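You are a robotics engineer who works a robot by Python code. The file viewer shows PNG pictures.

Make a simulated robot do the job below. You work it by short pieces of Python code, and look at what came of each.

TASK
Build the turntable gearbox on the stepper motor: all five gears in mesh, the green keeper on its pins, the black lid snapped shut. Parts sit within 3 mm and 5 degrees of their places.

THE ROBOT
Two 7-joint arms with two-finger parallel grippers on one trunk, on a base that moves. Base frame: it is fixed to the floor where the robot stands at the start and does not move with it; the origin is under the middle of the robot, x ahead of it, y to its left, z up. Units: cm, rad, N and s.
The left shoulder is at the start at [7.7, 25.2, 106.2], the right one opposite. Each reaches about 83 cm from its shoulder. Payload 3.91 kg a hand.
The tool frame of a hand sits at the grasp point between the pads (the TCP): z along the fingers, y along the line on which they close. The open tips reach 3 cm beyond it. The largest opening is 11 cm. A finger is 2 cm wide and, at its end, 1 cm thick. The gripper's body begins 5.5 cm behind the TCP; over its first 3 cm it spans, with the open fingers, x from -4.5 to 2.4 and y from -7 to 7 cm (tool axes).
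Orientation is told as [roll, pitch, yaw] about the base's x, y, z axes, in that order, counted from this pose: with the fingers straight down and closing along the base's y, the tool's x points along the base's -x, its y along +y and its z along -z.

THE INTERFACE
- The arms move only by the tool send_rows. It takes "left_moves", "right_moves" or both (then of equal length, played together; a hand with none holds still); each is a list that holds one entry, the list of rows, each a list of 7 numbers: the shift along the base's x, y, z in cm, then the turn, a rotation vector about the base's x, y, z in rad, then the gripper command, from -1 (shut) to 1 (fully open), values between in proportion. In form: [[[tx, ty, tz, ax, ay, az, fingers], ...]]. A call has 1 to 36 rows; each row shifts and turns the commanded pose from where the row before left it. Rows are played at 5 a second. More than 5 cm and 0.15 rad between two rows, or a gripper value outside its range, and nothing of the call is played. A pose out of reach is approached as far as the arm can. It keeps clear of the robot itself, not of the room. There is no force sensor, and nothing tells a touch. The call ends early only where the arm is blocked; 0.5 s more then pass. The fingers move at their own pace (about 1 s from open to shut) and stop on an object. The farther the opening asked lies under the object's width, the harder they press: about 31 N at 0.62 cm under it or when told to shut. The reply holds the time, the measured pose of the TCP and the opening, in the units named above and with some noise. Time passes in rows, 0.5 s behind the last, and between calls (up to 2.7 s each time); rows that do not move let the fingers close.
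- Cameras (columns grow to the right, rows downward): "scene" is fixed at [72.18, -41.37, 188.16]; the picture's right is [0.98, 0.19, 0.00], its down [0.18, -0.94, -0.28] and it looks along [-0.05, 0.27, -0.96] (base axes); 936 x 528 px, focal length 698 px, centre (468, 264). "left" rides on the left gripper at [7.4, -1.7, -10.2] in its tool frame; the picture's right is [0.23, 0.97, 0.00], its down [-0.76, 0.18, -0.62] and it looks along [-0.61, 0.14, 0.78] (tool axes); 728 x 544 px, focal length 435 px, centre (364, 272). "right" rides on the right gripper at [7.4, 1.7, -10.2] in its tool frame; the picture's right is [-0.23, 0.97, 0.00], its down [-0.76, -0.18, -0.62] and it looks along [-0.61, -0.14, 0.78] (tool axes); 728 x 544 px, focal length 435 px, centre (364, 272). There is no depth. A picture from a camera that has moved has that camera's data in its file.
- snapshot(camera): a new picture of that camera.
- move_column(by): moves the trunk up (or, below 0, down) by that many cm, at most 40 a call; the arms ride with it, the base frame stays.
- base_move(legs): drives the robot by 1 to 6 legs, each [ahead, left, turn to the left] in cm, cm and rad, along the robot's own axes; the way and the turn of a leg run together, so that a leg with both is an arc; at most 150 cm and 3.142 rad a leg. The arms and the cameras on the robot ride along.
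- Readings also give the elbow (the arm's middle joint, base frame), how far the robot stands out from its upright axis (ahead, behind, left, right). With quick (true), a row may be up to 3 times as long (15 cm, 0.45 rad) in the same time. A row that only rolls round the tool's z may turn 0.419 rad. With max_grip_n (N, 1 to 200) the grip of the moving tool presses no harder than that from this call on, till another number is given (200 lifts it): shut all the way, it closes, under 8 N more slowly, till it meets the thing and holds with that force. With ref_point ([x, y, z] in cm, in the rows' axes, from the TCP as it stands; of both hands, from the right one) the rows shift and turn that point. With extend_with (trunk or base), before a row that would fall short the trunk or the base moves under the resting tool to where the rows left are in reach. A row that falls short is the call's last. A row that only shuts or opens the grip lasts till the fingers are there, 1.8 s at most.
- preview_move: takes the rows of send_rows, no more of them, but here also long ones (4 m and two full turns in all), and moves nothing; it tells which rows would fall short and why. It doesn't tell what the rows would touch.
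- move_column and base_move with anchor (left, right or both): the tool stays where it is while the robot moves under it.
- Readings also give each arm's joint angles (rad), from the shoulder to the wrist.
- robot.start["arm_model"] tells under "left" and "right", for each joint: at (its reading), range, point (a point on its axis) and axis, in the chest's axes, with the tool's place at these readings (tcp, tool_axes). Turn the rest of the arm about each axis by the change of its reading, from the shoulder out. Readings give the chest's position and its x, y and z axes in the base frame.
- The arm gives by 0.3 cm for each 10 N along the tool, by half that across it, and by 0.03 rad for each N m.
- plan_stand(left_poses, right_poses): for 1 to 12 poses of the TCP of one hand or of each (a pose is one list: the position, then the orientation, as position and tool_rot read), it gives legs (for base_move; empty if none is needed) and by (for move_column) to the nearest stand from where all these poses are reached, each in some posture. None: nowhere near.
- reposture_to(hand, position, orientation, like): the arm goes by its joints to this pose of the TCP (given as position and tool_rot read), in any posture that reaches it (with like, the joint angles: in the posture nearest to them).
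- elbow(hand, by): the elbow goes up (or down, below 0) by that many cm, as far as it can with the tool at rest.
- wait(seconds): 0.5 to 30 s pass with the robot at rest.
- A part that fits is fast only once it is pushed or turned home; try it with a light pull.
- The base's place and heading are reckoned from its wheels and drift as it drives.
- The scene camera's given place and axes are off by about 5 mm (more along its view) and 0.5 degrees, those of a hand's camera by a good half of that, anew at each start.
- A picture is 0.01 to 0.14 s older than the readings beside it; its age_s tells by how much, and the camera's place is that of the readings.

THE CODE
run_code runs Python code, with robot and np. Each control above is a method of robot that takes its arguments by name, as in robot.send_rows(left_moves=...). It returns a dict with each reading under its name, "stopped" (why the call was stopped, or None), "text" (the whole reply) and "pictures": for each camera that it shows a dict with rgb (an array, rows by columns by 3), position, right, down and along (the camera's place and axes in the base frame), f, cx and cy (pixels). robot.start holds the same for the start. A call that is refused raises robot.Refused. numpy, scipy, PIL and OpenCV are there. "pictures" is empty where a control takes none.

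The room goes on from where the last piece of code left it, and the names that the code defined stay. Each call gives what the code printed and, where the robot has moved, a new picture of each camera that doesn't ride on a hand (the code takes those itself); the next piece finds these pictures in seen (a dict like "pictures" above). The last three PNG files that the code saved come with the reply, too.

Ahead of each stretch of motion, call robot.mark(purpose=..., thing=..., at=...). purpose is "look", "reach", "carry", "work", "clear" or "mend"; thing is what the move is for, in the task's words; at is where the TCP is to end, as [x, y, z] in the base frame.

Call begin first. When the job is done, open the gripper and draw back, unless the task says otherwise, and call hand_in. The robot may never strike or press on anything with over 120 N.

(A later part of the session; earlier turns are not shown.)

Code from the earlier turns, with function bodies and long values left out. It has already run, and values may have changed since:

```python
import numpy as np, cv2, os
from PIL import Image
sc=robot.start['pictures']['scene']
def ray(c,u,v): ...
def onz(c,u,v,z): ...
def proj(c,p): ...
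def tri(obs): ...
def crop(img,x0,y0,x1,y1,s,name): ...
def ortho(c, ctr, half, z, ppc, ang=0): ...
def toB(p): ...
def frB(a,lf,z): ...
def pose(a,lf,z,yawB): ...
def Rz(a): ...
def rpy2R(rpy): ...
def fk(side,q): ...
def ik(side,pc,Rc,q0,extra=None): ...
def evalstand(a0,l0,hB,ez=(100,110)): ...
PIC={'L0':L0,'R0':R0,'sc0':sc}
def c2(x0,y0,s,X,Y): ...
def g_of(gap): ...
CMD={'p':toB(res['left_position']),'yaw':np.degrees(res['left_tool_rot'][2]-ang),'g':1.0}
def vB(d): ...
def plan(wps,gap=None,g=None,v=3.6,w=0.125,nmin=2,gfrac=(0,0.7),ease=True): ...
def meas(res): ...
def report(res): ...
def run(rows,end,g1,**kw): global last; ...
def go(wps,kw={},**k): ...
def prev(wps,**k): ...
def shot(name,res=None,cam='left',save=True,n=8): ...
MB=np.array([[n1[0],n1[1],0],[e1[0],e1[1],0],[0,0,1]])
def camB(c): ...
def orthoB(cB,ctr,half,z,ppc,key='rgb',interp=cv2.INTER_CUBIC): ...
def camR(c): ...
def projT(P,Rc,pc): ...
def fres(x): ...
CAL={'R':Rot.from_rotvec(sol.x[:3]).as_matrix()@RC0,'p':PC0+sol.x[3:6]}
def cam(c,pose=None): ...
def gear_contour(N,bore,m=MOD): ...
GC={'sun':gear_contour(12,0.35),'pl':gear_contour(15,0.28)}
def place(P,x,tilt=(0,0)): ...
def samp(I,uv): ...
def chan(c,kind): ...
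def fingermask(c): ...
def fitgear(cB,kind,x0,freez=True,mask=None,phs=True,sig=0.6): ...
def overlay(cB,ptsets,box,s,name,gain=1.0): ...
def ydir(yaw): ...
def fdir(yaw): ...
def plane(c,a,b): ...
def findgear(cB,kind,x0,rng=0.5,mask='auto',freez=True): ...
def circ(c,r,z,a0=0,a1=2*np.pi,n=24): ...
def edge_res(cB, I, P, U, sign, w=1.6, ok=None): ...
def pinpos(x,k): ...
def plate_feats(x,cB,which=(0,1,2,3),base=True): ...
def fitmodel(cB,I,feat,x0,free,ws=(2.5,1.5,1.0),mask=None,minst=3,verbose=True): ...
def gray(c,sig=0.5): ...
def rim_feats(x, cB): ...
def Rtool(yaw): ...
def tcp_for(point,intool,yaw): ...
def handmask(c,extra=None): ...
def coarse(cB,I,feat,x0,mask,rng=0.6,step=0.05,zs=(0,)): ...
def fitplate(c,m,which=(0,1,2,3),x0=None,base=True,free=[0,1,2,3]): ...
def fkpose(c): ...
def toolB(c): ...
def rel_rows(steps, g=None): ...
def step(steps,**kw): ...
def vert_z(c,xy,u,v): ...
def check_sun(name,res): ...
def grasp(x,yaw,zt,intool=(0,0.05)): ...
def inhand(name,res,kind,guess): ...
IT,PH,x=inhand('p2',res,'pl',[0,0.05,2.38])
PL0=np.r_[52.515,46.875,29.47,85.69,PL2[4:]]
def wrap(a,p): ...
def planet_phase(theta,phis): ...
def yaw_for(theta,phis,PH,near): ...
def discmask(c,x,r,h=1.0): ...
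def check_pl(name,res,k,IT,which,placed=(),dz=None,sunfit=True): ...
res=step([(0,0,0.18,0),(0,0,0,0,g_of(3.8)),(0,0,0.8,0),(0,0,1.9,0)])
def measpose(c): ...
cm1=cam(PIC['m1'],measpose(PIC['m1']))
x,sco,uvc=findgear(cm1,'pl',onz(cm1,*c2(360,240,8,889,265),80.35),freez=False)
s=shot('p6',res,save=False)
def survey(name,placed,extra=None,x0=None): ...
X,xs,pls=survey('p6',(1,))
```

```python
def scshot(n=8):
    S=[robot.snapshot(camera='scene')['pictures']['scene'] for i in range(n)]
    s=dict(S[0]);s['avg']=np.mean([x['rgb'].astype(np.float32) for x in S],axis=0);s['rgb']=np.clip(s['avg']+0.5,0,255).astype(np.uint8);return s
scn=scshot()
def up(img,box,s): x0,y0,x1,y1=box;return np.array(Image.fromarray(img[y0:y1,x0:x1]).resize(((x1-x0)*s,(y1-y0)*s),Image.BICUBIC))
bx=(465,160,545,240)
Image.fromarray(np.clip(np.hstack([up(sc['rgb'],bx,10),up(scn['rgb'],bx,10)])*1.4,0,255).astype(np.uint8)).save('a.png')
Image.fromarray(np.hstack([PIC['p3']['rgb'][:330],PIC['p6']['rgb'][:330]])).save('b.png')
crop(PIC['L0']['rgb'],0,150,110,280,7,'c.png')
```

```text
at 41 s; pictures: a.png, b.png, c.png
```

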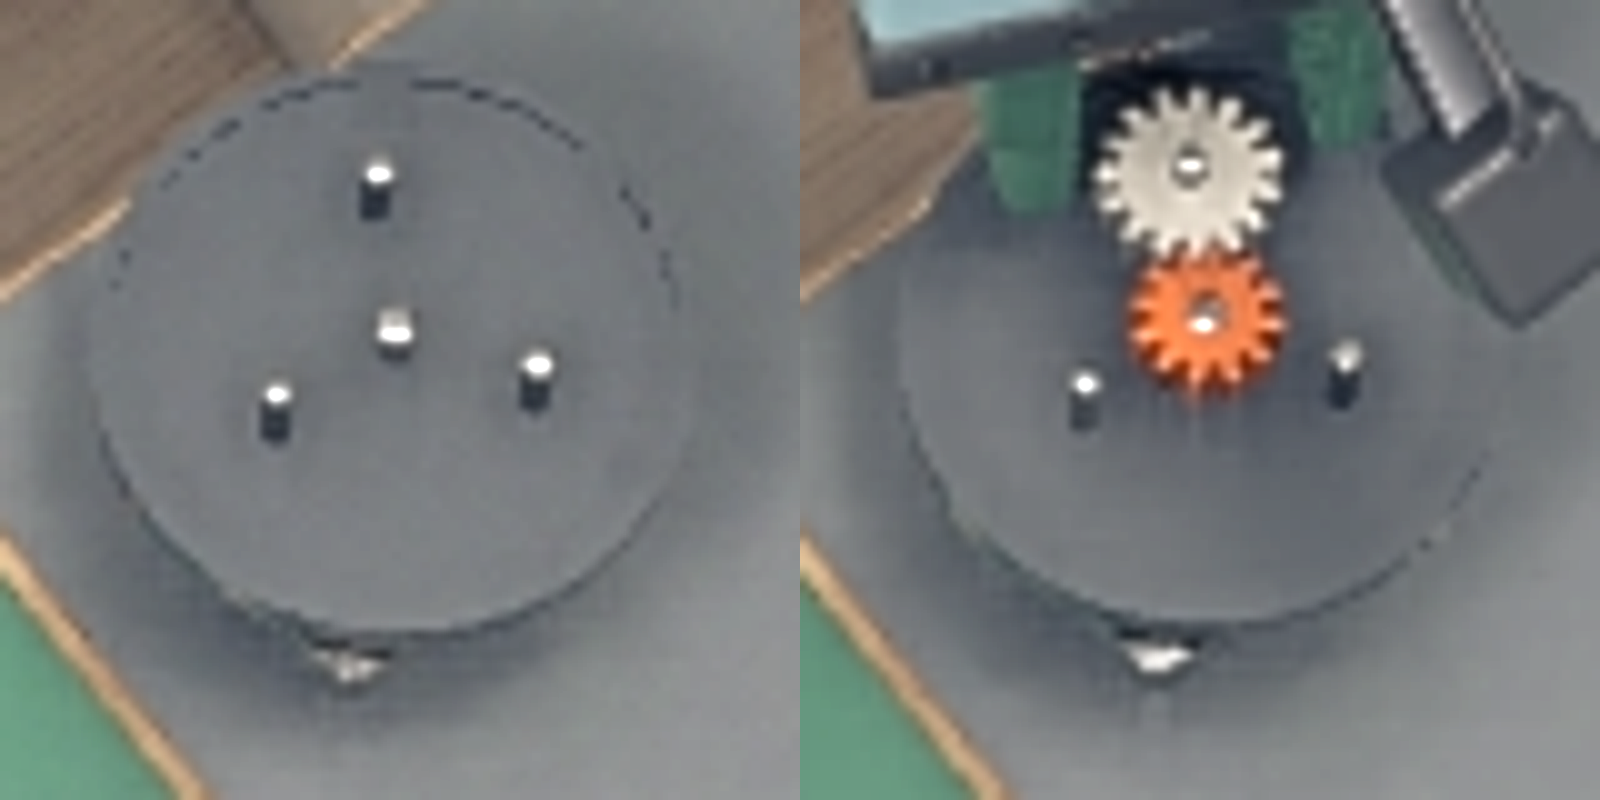

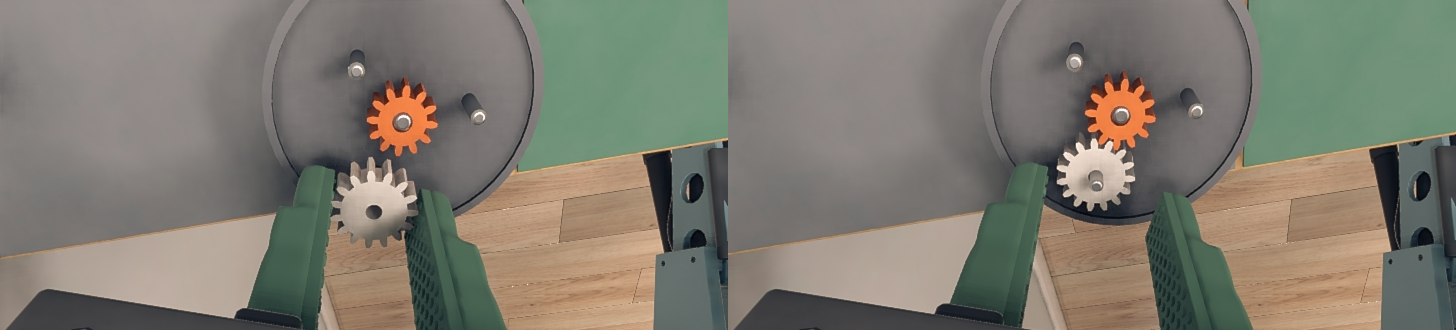

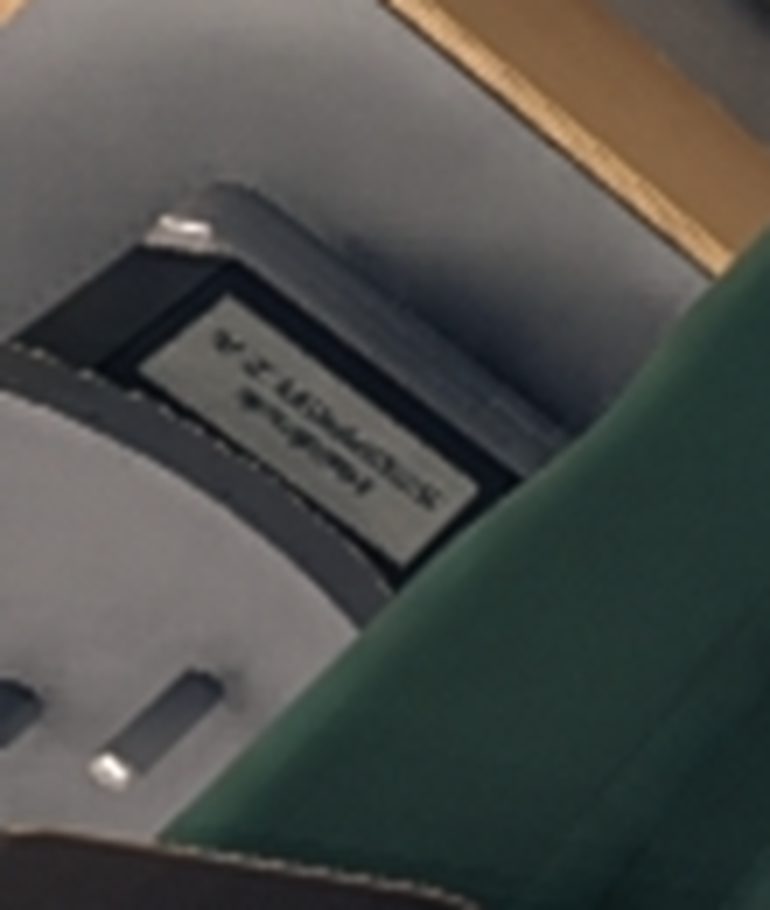

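```python
PL0[:3]=[52.55,46.98,28.6]
yw=98.3
robot.mark(purpose='reach',thing='white planet gear',at=[float(v) for v in frB(56.05,66.9,82.8)])
res=go([(51.8,53.5,92.5,140),(55,64,90,108),(56.05,66.8,86.3,yw)],gap=4.8)
s=shot('q1',res);c=cam('q1')
x,sco,uvc=findgear(c,'pl',[56.05,66.9,80.4]);print('w1',x.round(3),round(sco,1))
```

```text
t 43.5 stopped None | cmd [56.05 66.8  86.3 ] 98.3 | meas-cmd [ 0.01 -0.01 -0.03] 0.1 rp [0.001, 0.004] gap 4.77
   q [2.098, 2.264, -1.59, 1.663, -1.548, 1.522, -1.759] elbow [ 28.1  54.1 107. ] chest [21.93, -21.93, 107.1] base [18.49, -16.76, -1.005]
w1 [56.225 66.578 80.477 19.647] 70.8
at 44 s; pictures: scene, q1.png
```

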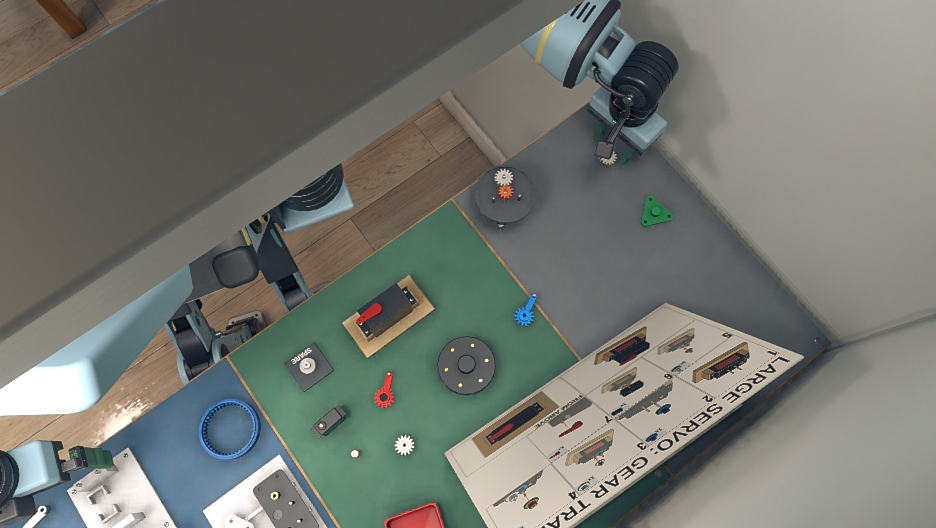

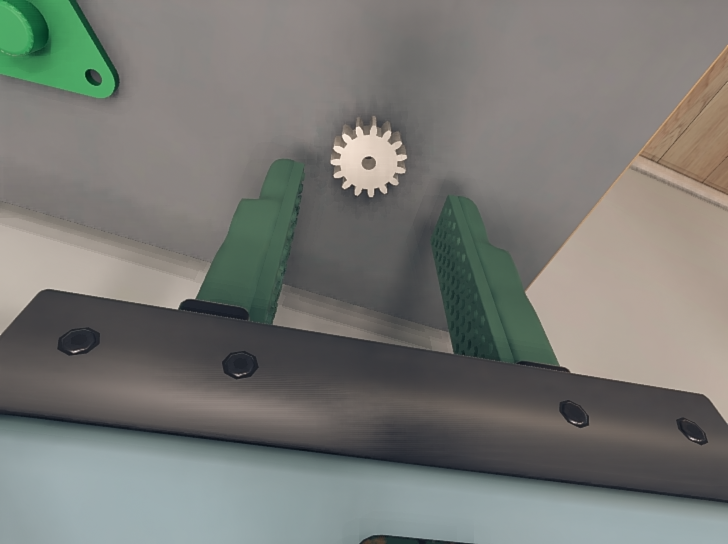

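```python
res=grasp(x,97.65,2.38)
IT,PH,x=inhand('q2',res,'pl',[0,0.05,2.38])
overlay(cam('q2'),[place(GC['pl'][0],x)],(290,130,460,280),5,'a.png')
k=2;th=PL0[2]+120*k;yw=yaw_for(th,13.5,PH,th-180);t=tcp_for(np.r_[pinpos(PL0,k),PL0[3]+3.35],IT,yw);print(yw,t)
wps=[(56,66,85.8,97.5),(54.5,57,92.3,yw+2),(t[0]+0.2,t[1]+2.5,93.2,yw),(t[0],t[1],t[2],yw)]
prev(wps+[(t[0],t[1],t[2]-2.6,yw)])
```

```text
t 45.2 stopped None | cmd [56.27 66.58 82.86] 97.7 | meas-cmd [-0.04  0.11  0.12] 0.35 rp [0.001, 0.002] gap 2.8
   q [2.129, 2.253, -1.693, 1.662, -1.576, 1.447, -1.759] elbow [ 28.4  54.  105.8] chest [21.92, -21.71, 107.1] base [18.49, -16.76, -1.005]
held [56.245 66.518 80.434 19.425] 55.3 in tool [0.062 0.038 2.423] phase-yaw 17.78
94.90497283576923 [52.52359885 44.61556318 91.46339034]
10 every row is in reach
at 45 s; pictures: scene, a.png
```

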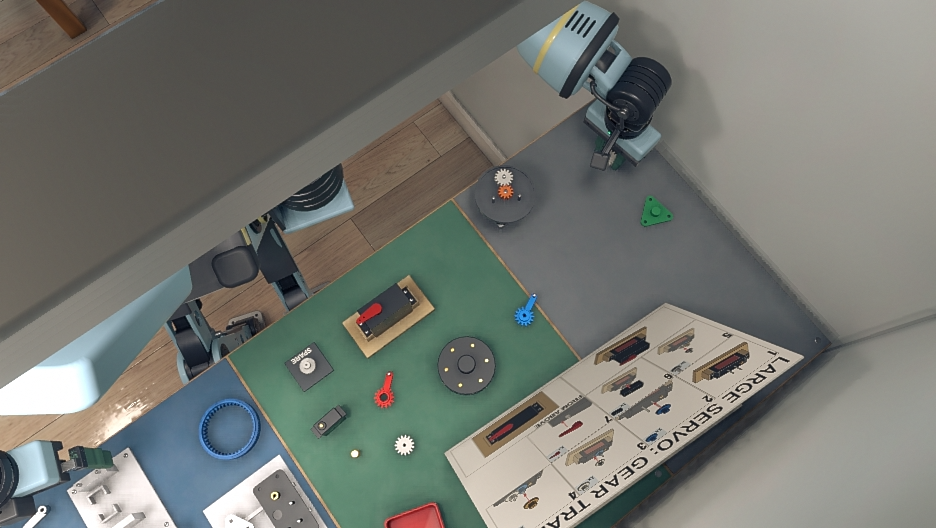

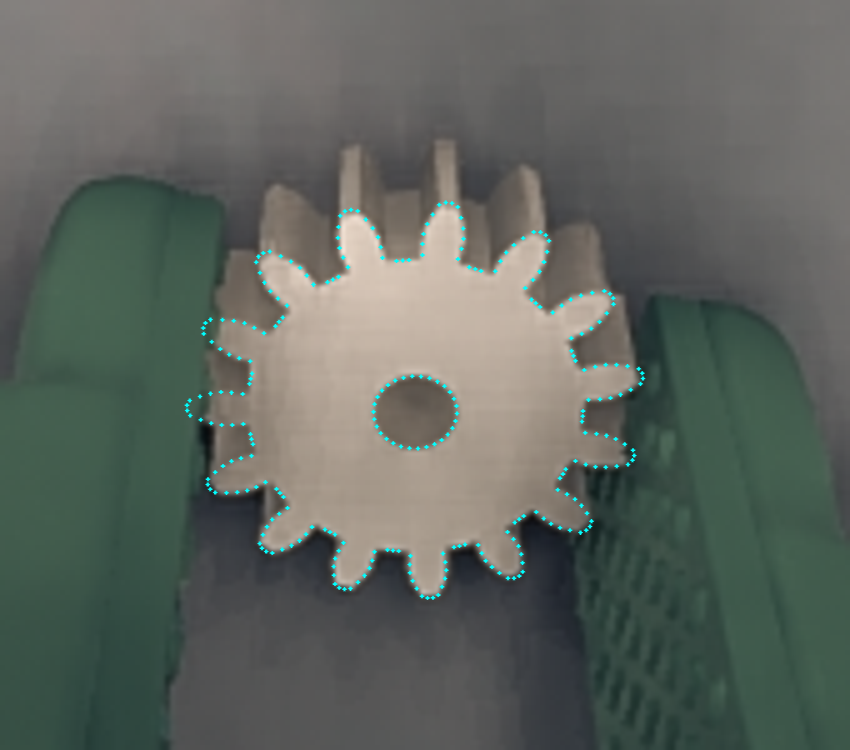

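```python
robot.mark(purpose='carry',thing='white planet gear',at=[float(v) for v in frB(t[0],t[1],t[2]-2.4)])
res=go([(56,66,85.8,97.5),(54.5,58,92,96),(52.9,49.3,93.6,yw)],v=3.2)
X,x,xs,d,dph=check_pl('q3',res,2,IT,(0,2),placed=(1,))
```

```text
t 47.4 stopped None | cmd [52.9 49.3 93.6] 94.9 | meas-cmd [ 0.09 -0.09  0.04] 0.0 rp [0.002, -0.002] gap 2.8
   q [2.065, 2.449, -1.307, 2.33, -1.384, 1.691, -1.319] elbow [ 22.4  51.  108.7] chest [21.92, -21.88, 107.08] base [18.49, -16.76, -1.005]
held [52.872 49.222 91.193 16.703] 36.1 in tool [0.076 0.035 2.407] phase-yaw 17.8
  n 181 / 316 rms 0.24 sd [0.001 0.002 0.051 0.004]
plate [52.462 46.918 28.669 85.562]
sun [52.456 46.956 86.562 13.502] 74.5
pin - gear [-0.466 -4.732] phase to go 0.1 top above plate 5.631
at 47 s; pictures: scene, a.png
```

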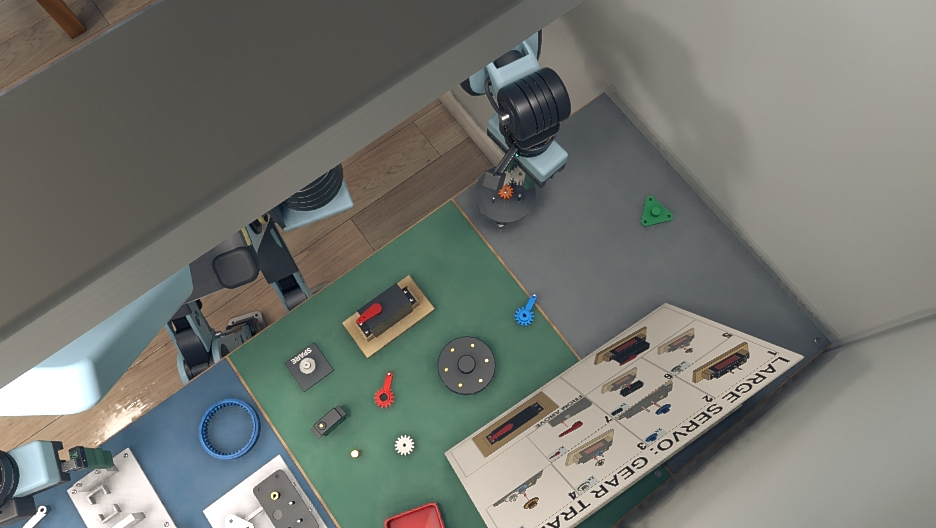

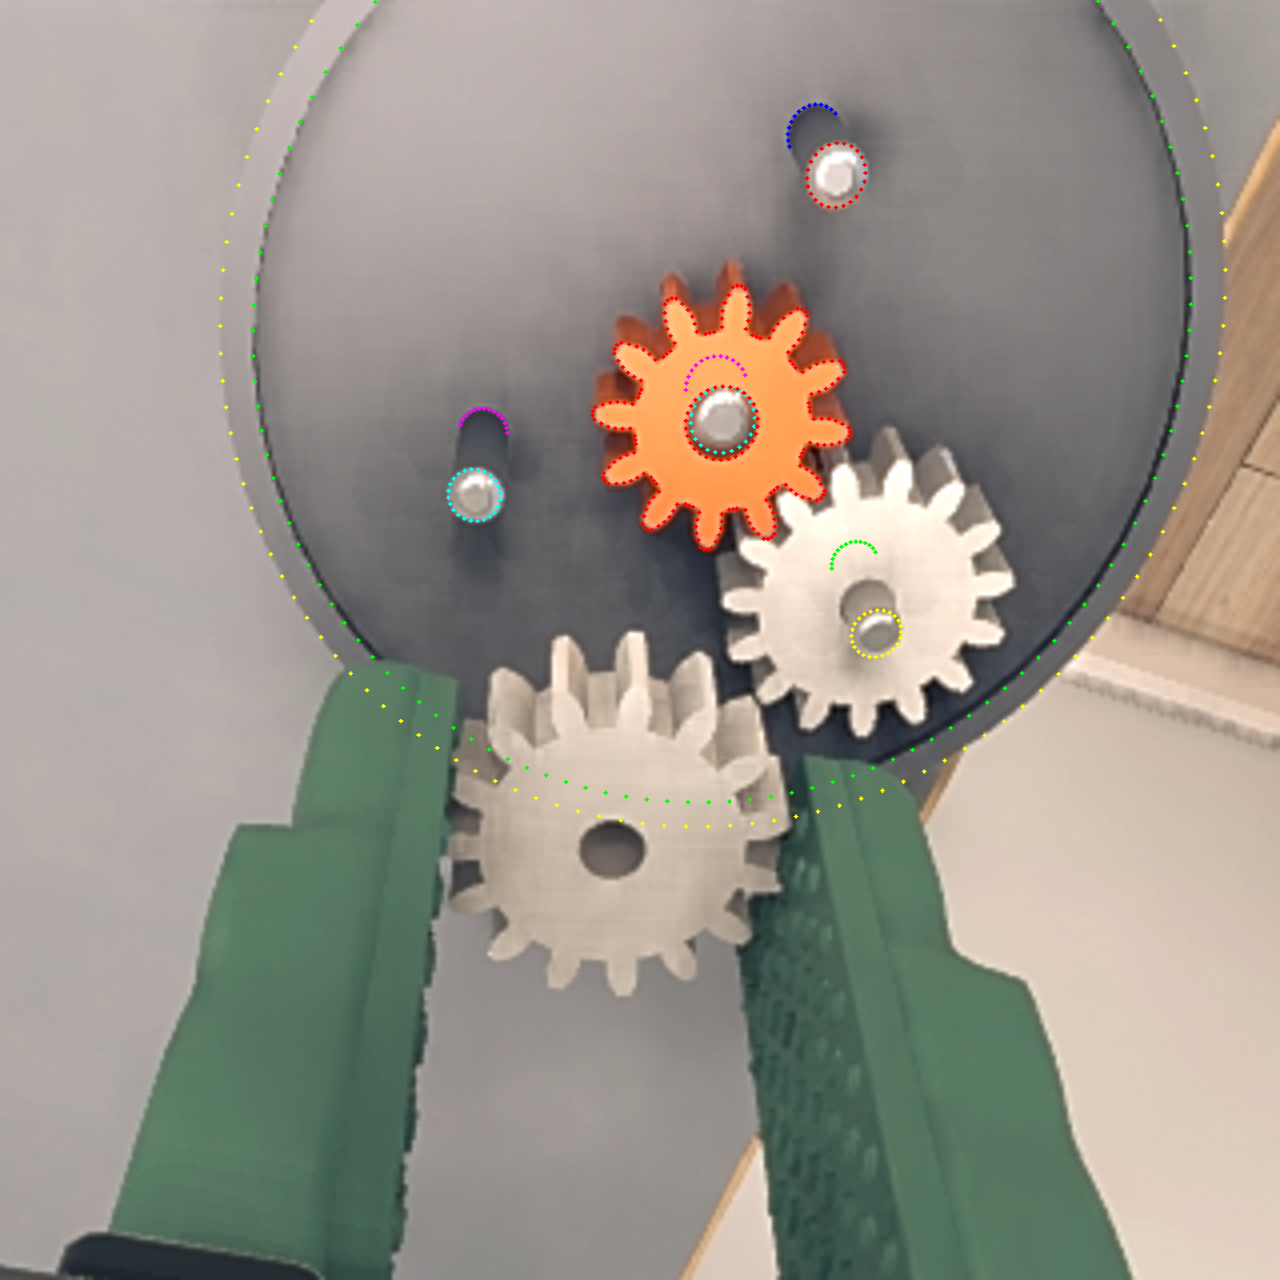

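```python
PL0[:4]=X[:4];PHIS=xs[3]
t=CMD['p']+np.r_[d,-(x[2]-X[3]-3.35)];yw=CMD['yaw']+dph
wps=[(t[0]+0.08,t[1]+0.9,t[2]+0.9,yw),(t[0],t[1],t[2],yw)]
prev(wps+[(t[0],t[1],t[2]-2.6,yw)])
res=go(wps,v=2.0)
def check_out(name,res,k,IT,placed,dz=None):
    s=shot(name,res,save=False);c=cam(name);p,R=toolB(s)
    x,sco,uvc=findgear(c,'pl',p+R@IT,rng=0.15);it=R.T@(x[:3]-p)
    print('held',x.round(3),round(sco,1),'in tool',it.round(3),'phase-yaw',round((x[3]-CMD['yaw'])%24,2))
    hm=discmask(c,x,1.56);m=handmask(s)|hm;x0=PL0.copy()
    if dz is not None: x0[3]=x[2]-dz
    for j in placed: m|=discmask(c,np.r_[pinpos(x0,j),x0[3]+1.0],1.6)
    X=fitplate(c,m,which=(),x0=x0,free=[0,1,3]);print('plate',X[:4].round(3))
    d=pinpos(X,k)-x[:2];print('pin - gear',d.round(3),'top above plate',round(x[2]-X[3],3))
    overlay(c,[f[0] for f in plate_feats(X,c)+rim_feats(X,c)]+[place(GC['sun'][0],np.r_[X[:2],X[3]+1,PHIS])],(220,50,540,370),4,'a.png',1.2)
    return X,x,d
X,x,d=check_out('q4',res,2,IT,(1,))
```

```text
4 every row is in reach
t 48.6 stopped None | cmd [52.43 44.57 91.32] 95.0 | meas-cmd [0.04 0.05 0.02] -0.21 rp [0.002, -0.003] gap 2.8
   q [2.065, 2.449, -1.36, 2.496, -1.408, 1.628, -1.164] elbow [ 22.4  51.2 108.1] chest [21.97, -21.79, 106.86] base [18.49, -16.76, -1.005]
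held [52.41  44.477 88.933 16.794] 37.6 in tool [0.088 0.032 2.386] phase-yaw 17.79
  n 159 / 240 rms 0.23 sd [0.002 0.002 0.005]
plate [52.451 47.119 28.669 85.655]
pin - gear [-0.016  0.213] top above plate 3.279
at 49 s; pictures: scene, a.png
```

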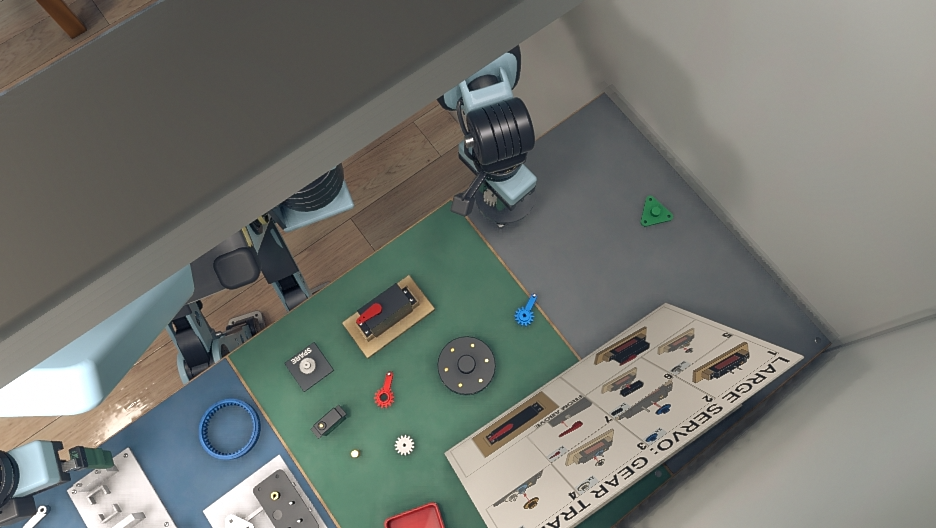

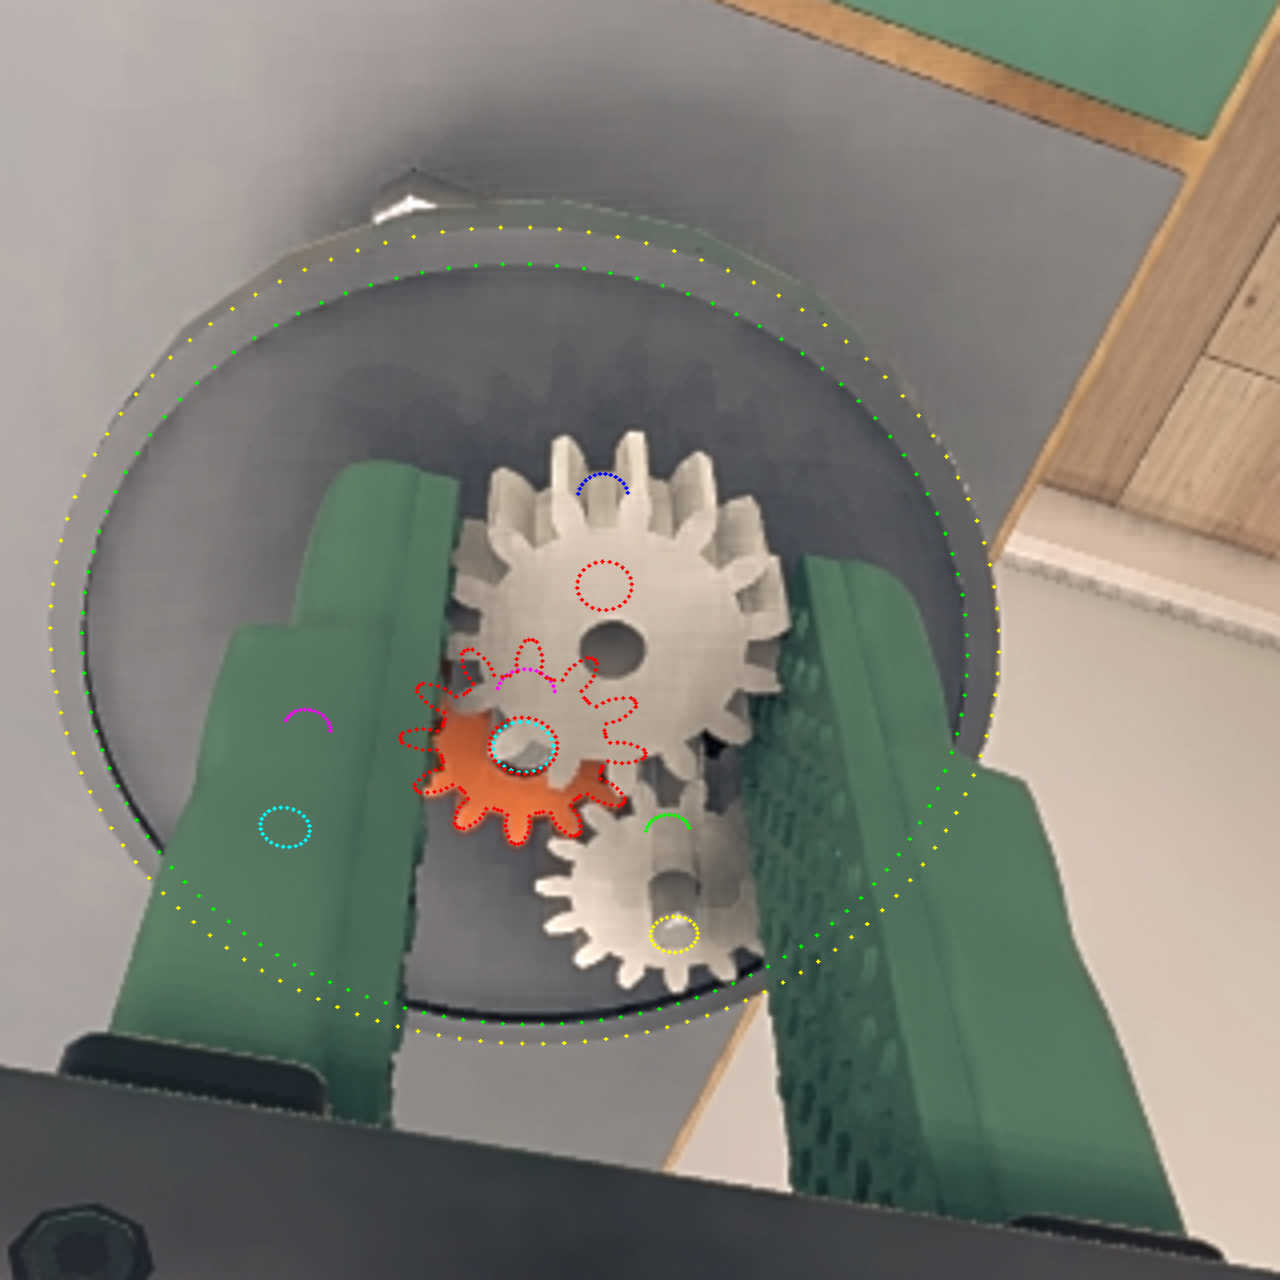

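```python
PL0[:2]=X[:2];PL0[3]=X[3]
res=step([(-0.016,0.195,-0.08,0),(0,0,-0.25,0),(0,0,-0.33,0),(0,0,-0.34,0)])
X,x,d=check_out('q5',res,2,IT,(1,))
```

```text
t 49.7 stopped None | cmd [52.42 44.76 90.32] 95.0 | meas-cmd [ 0.11 -0.01  0.12] -0.1 rp [0.002, -0.003] gap 2.8
   q [2.086, 2.452, -1.41, 2.494, -1.447, 1.62, -1.173] elbow [ 22.4  51.2 107.6] chest [21.89, -21.92, 106.94] base [18.49, -16.76, -1.005]
held [52.395 44.673 87.934 16.769] 44.7 in tool [0.087 0.031 2.385] phase-yaw 17.76
  n 158 / 240 rms 0.23 sd [0.001 0.002 0.004]
plate [52.477 47.121 28.669 85.619]
pin - gear [0.026 0.018] top above plate 2.315
at 50 s; pictures: scene, a.png
```

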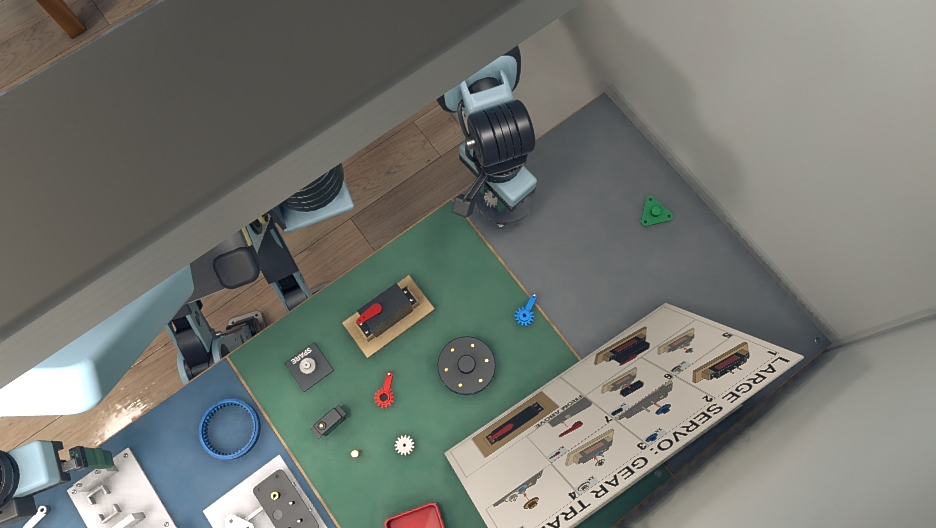

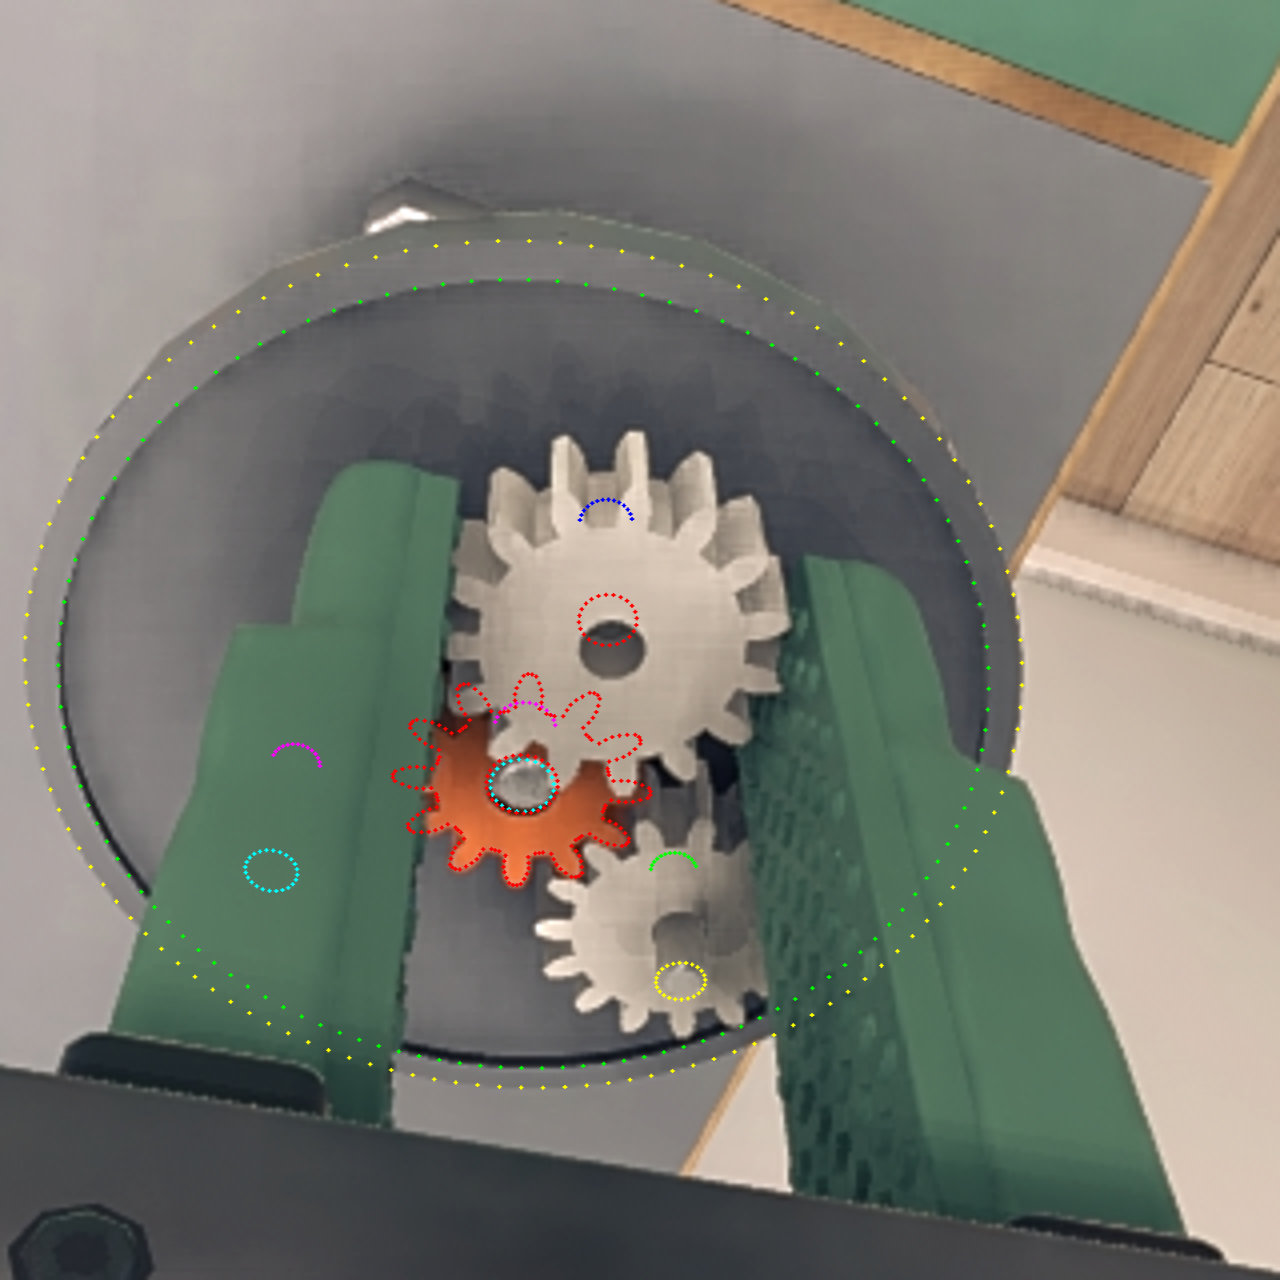

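```python
res=step([(0.02,0.005,-0.3,0),(0,0,-0.35,0),(0,0,-0.38,0),(0,0,-0.27,0)])
X,x,d=check_out('q6',res,2,IT,(1,),dz=1.1)
```

```text
t 50.8 stopped None | cmd [52.44 44.77 89.02] 95.0 | meas-cmd [-0.01 -0.07  0.22] -0.1 rp [0.002, -0.003] gap 2.8
   q [2.082, 2.452, -1.457, 2.496, -1.485, 1.585, -1.175] elbow [ 22.4  51.2 107.6] chest [21.84, -21.91, 106.95] base [18.49, -16.76, -1.005]
held [52.407 44.698 86.602 16.788] 42.4 in tool [0.067 0.037 2.417] phase-yaw 17.78
  n 134 / 240 rms 0.26 sd [0.001 0.002 0.005]
plate [52.455 47.107 28.669 85.573]
pin - gear [-0.009 -0.02 ] top above plate 1.029
at 51 s; pictures: scene, a.png
```

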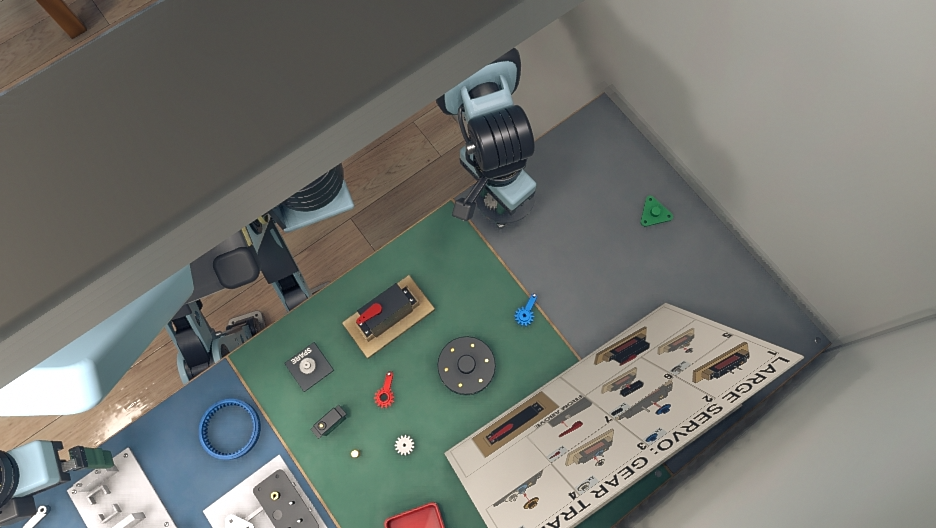

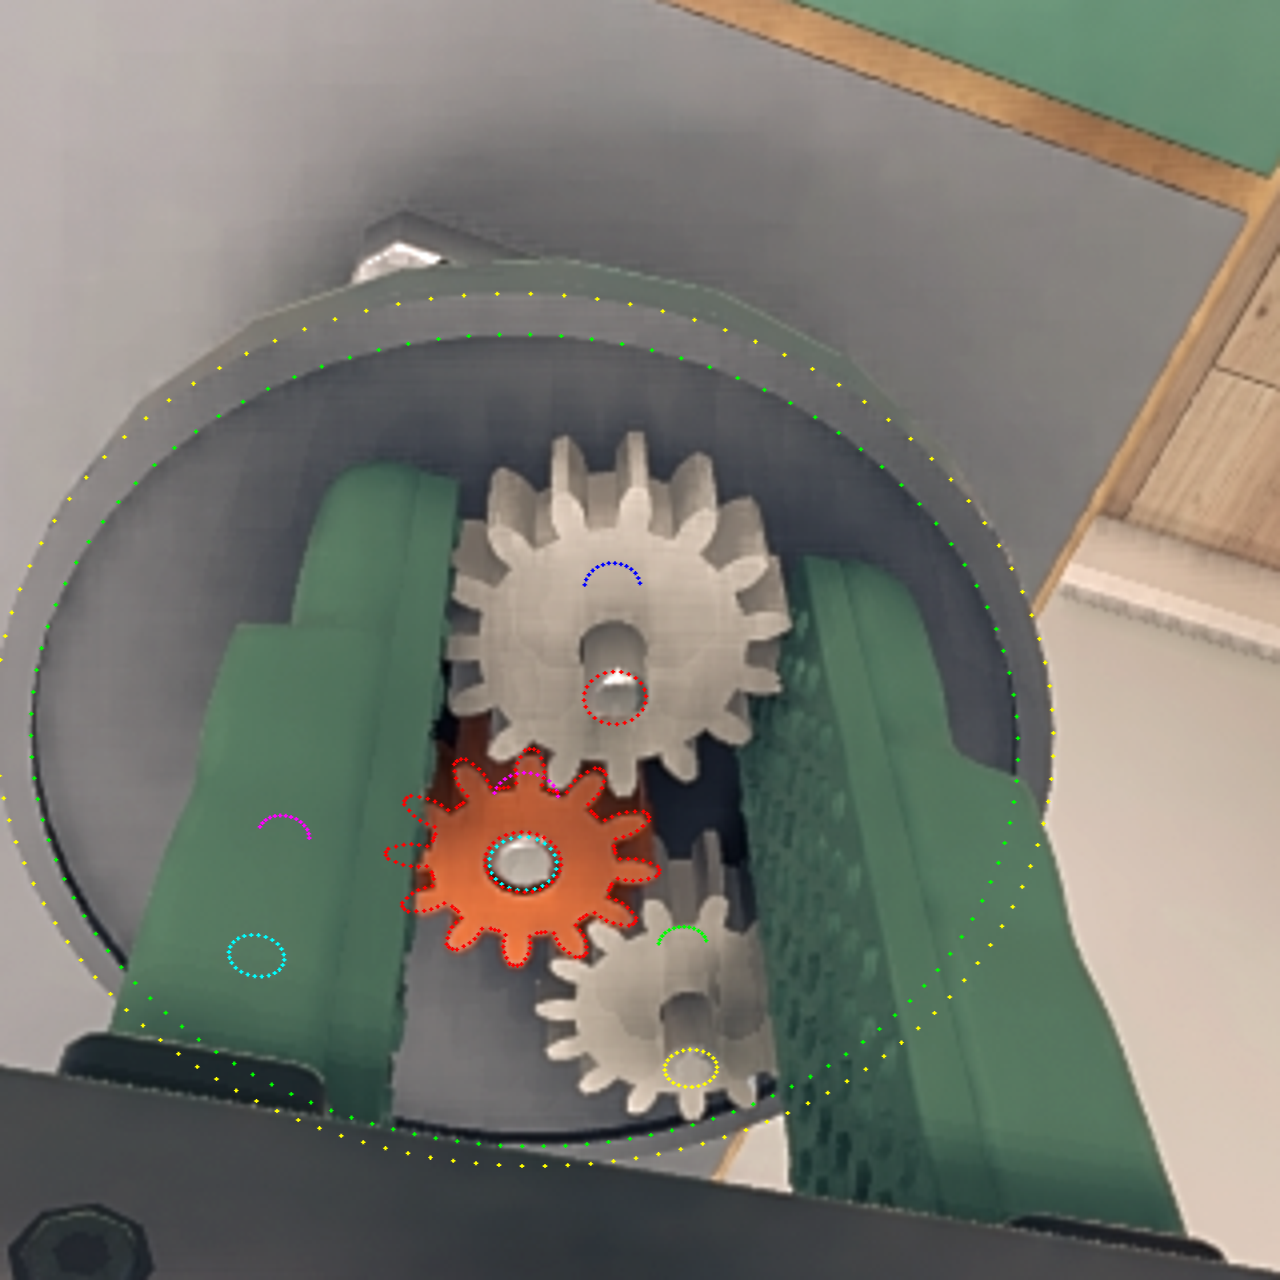

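```python
robot.mark(purpose='clear',thing='white planet gear',at=[float(v) for v in frB(CMD['p'][0],CMD['p'][1],91.7)])
res=step([(0,0,0,0,g_of(3.8)),(0,0,0.8,0),(0,0,1.9,0)])
s=shot('q7',res,save=False)
X,xs,pls=survey('q7',(1,2))
crop(s['rgb'],230,80,490,330,4,'a.png')
scn=scshot();sB=camB(scn)
x,sco,uvc=findgear(sB,'pl',onz(sB,404.4,445,80.35),rng=0.3,mask=None,freez=False);print('w3',x.round(2),sco)
W3=x.copy()
print('keeper by scene',onz(sB,655.8,211.3,80.9).round(2),'plate by scene',onz(sB,505.5,191.5,86.65).round(2))
```

```text
t 52.1 stopped None | cmd [52.44 44.77 91.72] 95.0 | meas-cmd [-0.01  0.06  0.08] -0.1 rp [0.002, -0.003] gap 3.74
   q [2.066, 2.452, -1.349, 2.485, -1.4, 1.637, -1.175] elbow [ 22.3  51.3 108.2] chest [21.88, -21.92, 106.94] base [18.49, -16.76, -1.005]
  n 155 / 278 rms 0.24 sd [0.002 0.002 0.    0.005]
plate [52.537 47.145 28.67  85.695]
sun [52.537 47.257 86.573 13.454] 47.1 h 0.88
planet 1 [50.462 48.451 86.672 15.977] 47.8 h 0.98 off pin [0.   0.04] phase err -0.87
planet 2 [52.484 44.76  86.675 16.926] 59.7 h 0.98 off pin [0.   0.05] phase err 0.08
w3 [73.39 11.87 80.35 18.15] 22.460783004760742
keeper by scene [68.05 66.19 80.9 ] plate by scene [52.19 47.07 86.65]
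at 52 s; pictures: scene, a.png
```

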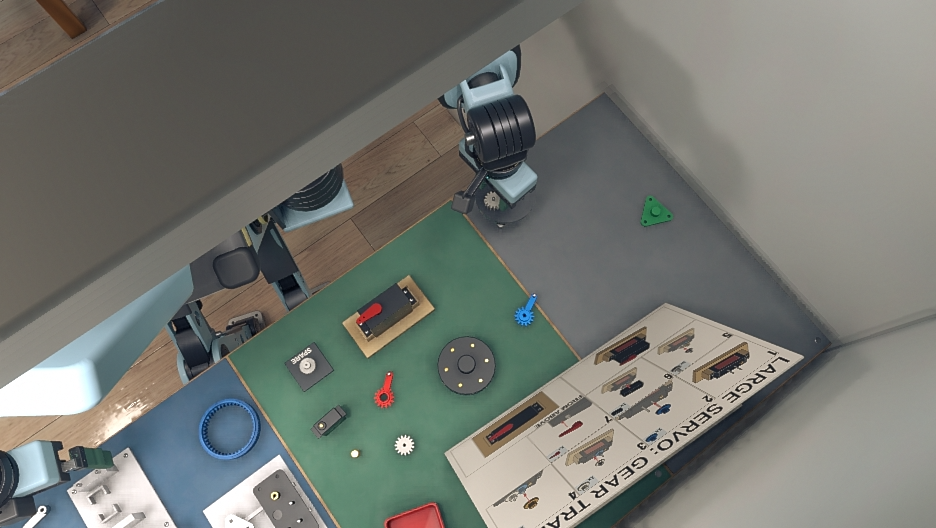

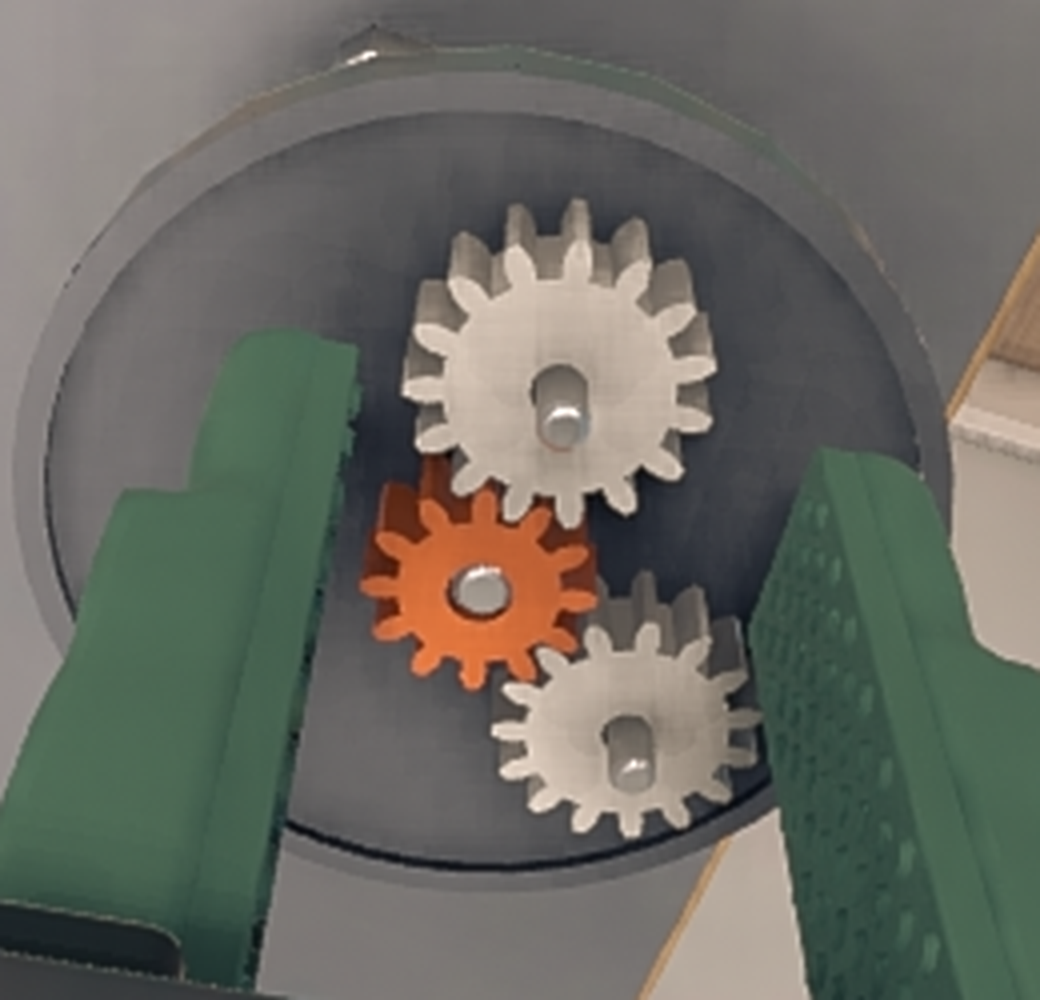

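```python
PL0[:2]=[52.5,47.05]
yw=36.15
robot.mark(purpose='reach',thing='white planet gear',at=[float(v) for v in frB(73.7,11.8,82.8)])
wps=[(57,42.5,93.5,88),(67,29,94,62),(72.8,15,90.5,41),(73.7,11.8,86.3,yw)]
prev(wps+[(73.7,11.8,82.6,yw)],gap=4.8)
res=go(wps,gap=4.8)
s=shot('u1',res);c=cam('u1')
x,sco,uvc=findgear(c,'pl',[73.7,11.8,80.4],mask=None);print('w3',x.round(3),round(sco,1))
```

```text
15 every row is in reach
t 55.3 stopped None | cmd [73.7 11.8 86.3] 36.1 | meas-cmd [-0.11 -0.04  0.01] -0.03 rp [0.004, 0.003] gap 4.86
   q [1.883, 0.953, -1.302, 2.135, -1.656, 1.702, -1.091] elbow [ 66.1  41.6 101.5] chest [21.96, -21.76, 107.21] base [18.49, -16.76, -1.005]
w3 [73.972 11.596 80.572 17.946] 73.8
at 55 s; pictures: scene, u1.png
```

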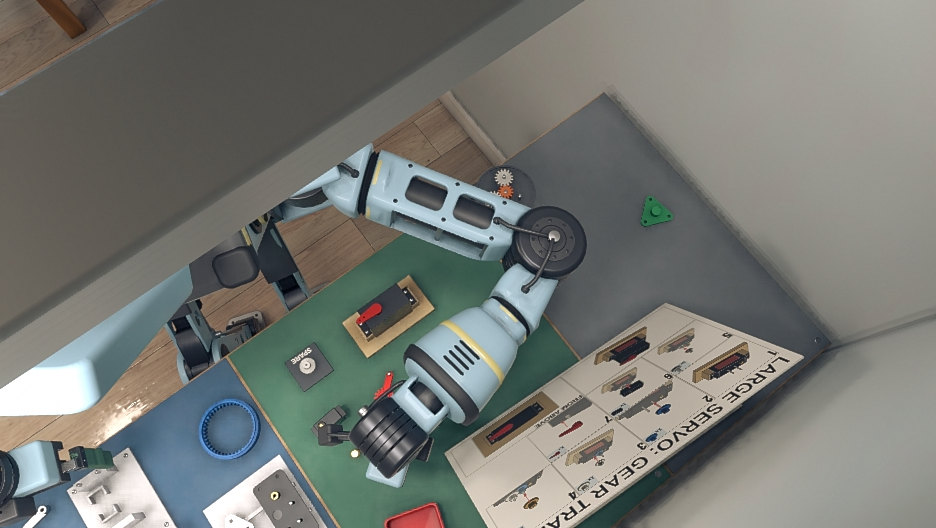

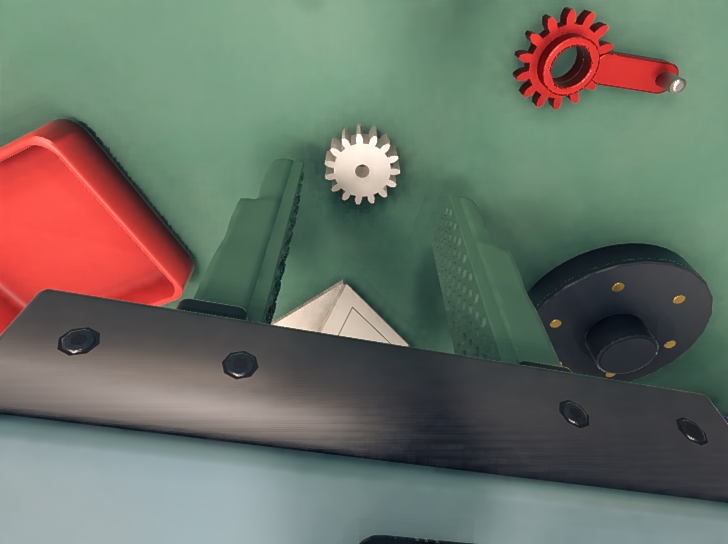

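```python
res=grasp(x,35.95,2.38)
def fingermask_geo(c):
    # mask of the two fingers from the opening (works over the green mat too)
    gap=c['res']['left_finger_gap'];m=np.zeros((544,728),np.uint8)
    for sy in(-1,1):
        P=np.array([[sx*1.0,sy*(gap/2+0.02+t_),z] for sx in(-1,1) for z,T_ in((3.1,1.1),(-5.5,1.9)) for t_ in(0,T_)])
        cv2.fillConvexPoly(m,cv2.convexHull(projT(P,CAL['R'],CAL['p']).astype(np.int32)),1)
    return m>0
s=shot('u2',res,save=False);c=cam('u2');p,R=toolB(s)
x,sco,uvc=findgear(c,'pl',p+R@np.array([0,0.05,2.4]),rng=0.25,mask=fingermask(s)&fingermask_geo(s));IT=R.T@(x[:3]-p);PH=(x[3]-CMD['yaw'])%24
print(x.round(3),sco,IT.round(3),PH)
overlay(c,[place(GC['pl'][0],x)],(290,130,460,280),5,'a.png')
k=0;th=PL0[2]+120*k;yw=yaw_for(th,13.5,PH,th);t=tcp_for(np.r_[pinpos(PL0,k),PL0[3]+3.4],IT,yw);print(yw,t)
wps=[(73.5,12.2,86,36),(69,27,93.5,yw),(58.5,44.5,94,yw),(t[0]+0.4,t[1]-0.4,92.8,yw),(t[0],t[1],t[2],yw)]
prev(wps+[(t[0],t[1],t[2]-2.6,yw)])
```

```text
t 57.2 stopped None | cmd [74.   11.56 82.95] 36.0 | meas-cmd [-0.03  0.1   0.09] 0.23 rp [0.0, 0.002] gap 2.78
   q [1.824, 0.948, -1.332, 2.114, -1.731, 1.649, -1.107] elbow [ 66.2  41.4 100.1] chest [21.96, -21.77, 107.21] base [18.49, -16.76, -1.005]
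[73.881 11.55  80.514 17.723] 55.40708923339844 [0.101 0.066 2.438] 5.77338980526757
35.03128613205136 [54.75296383 48.21994571 91.49209027]
16 every row is in reach
at 57 s; pictures: scene, a.png
```

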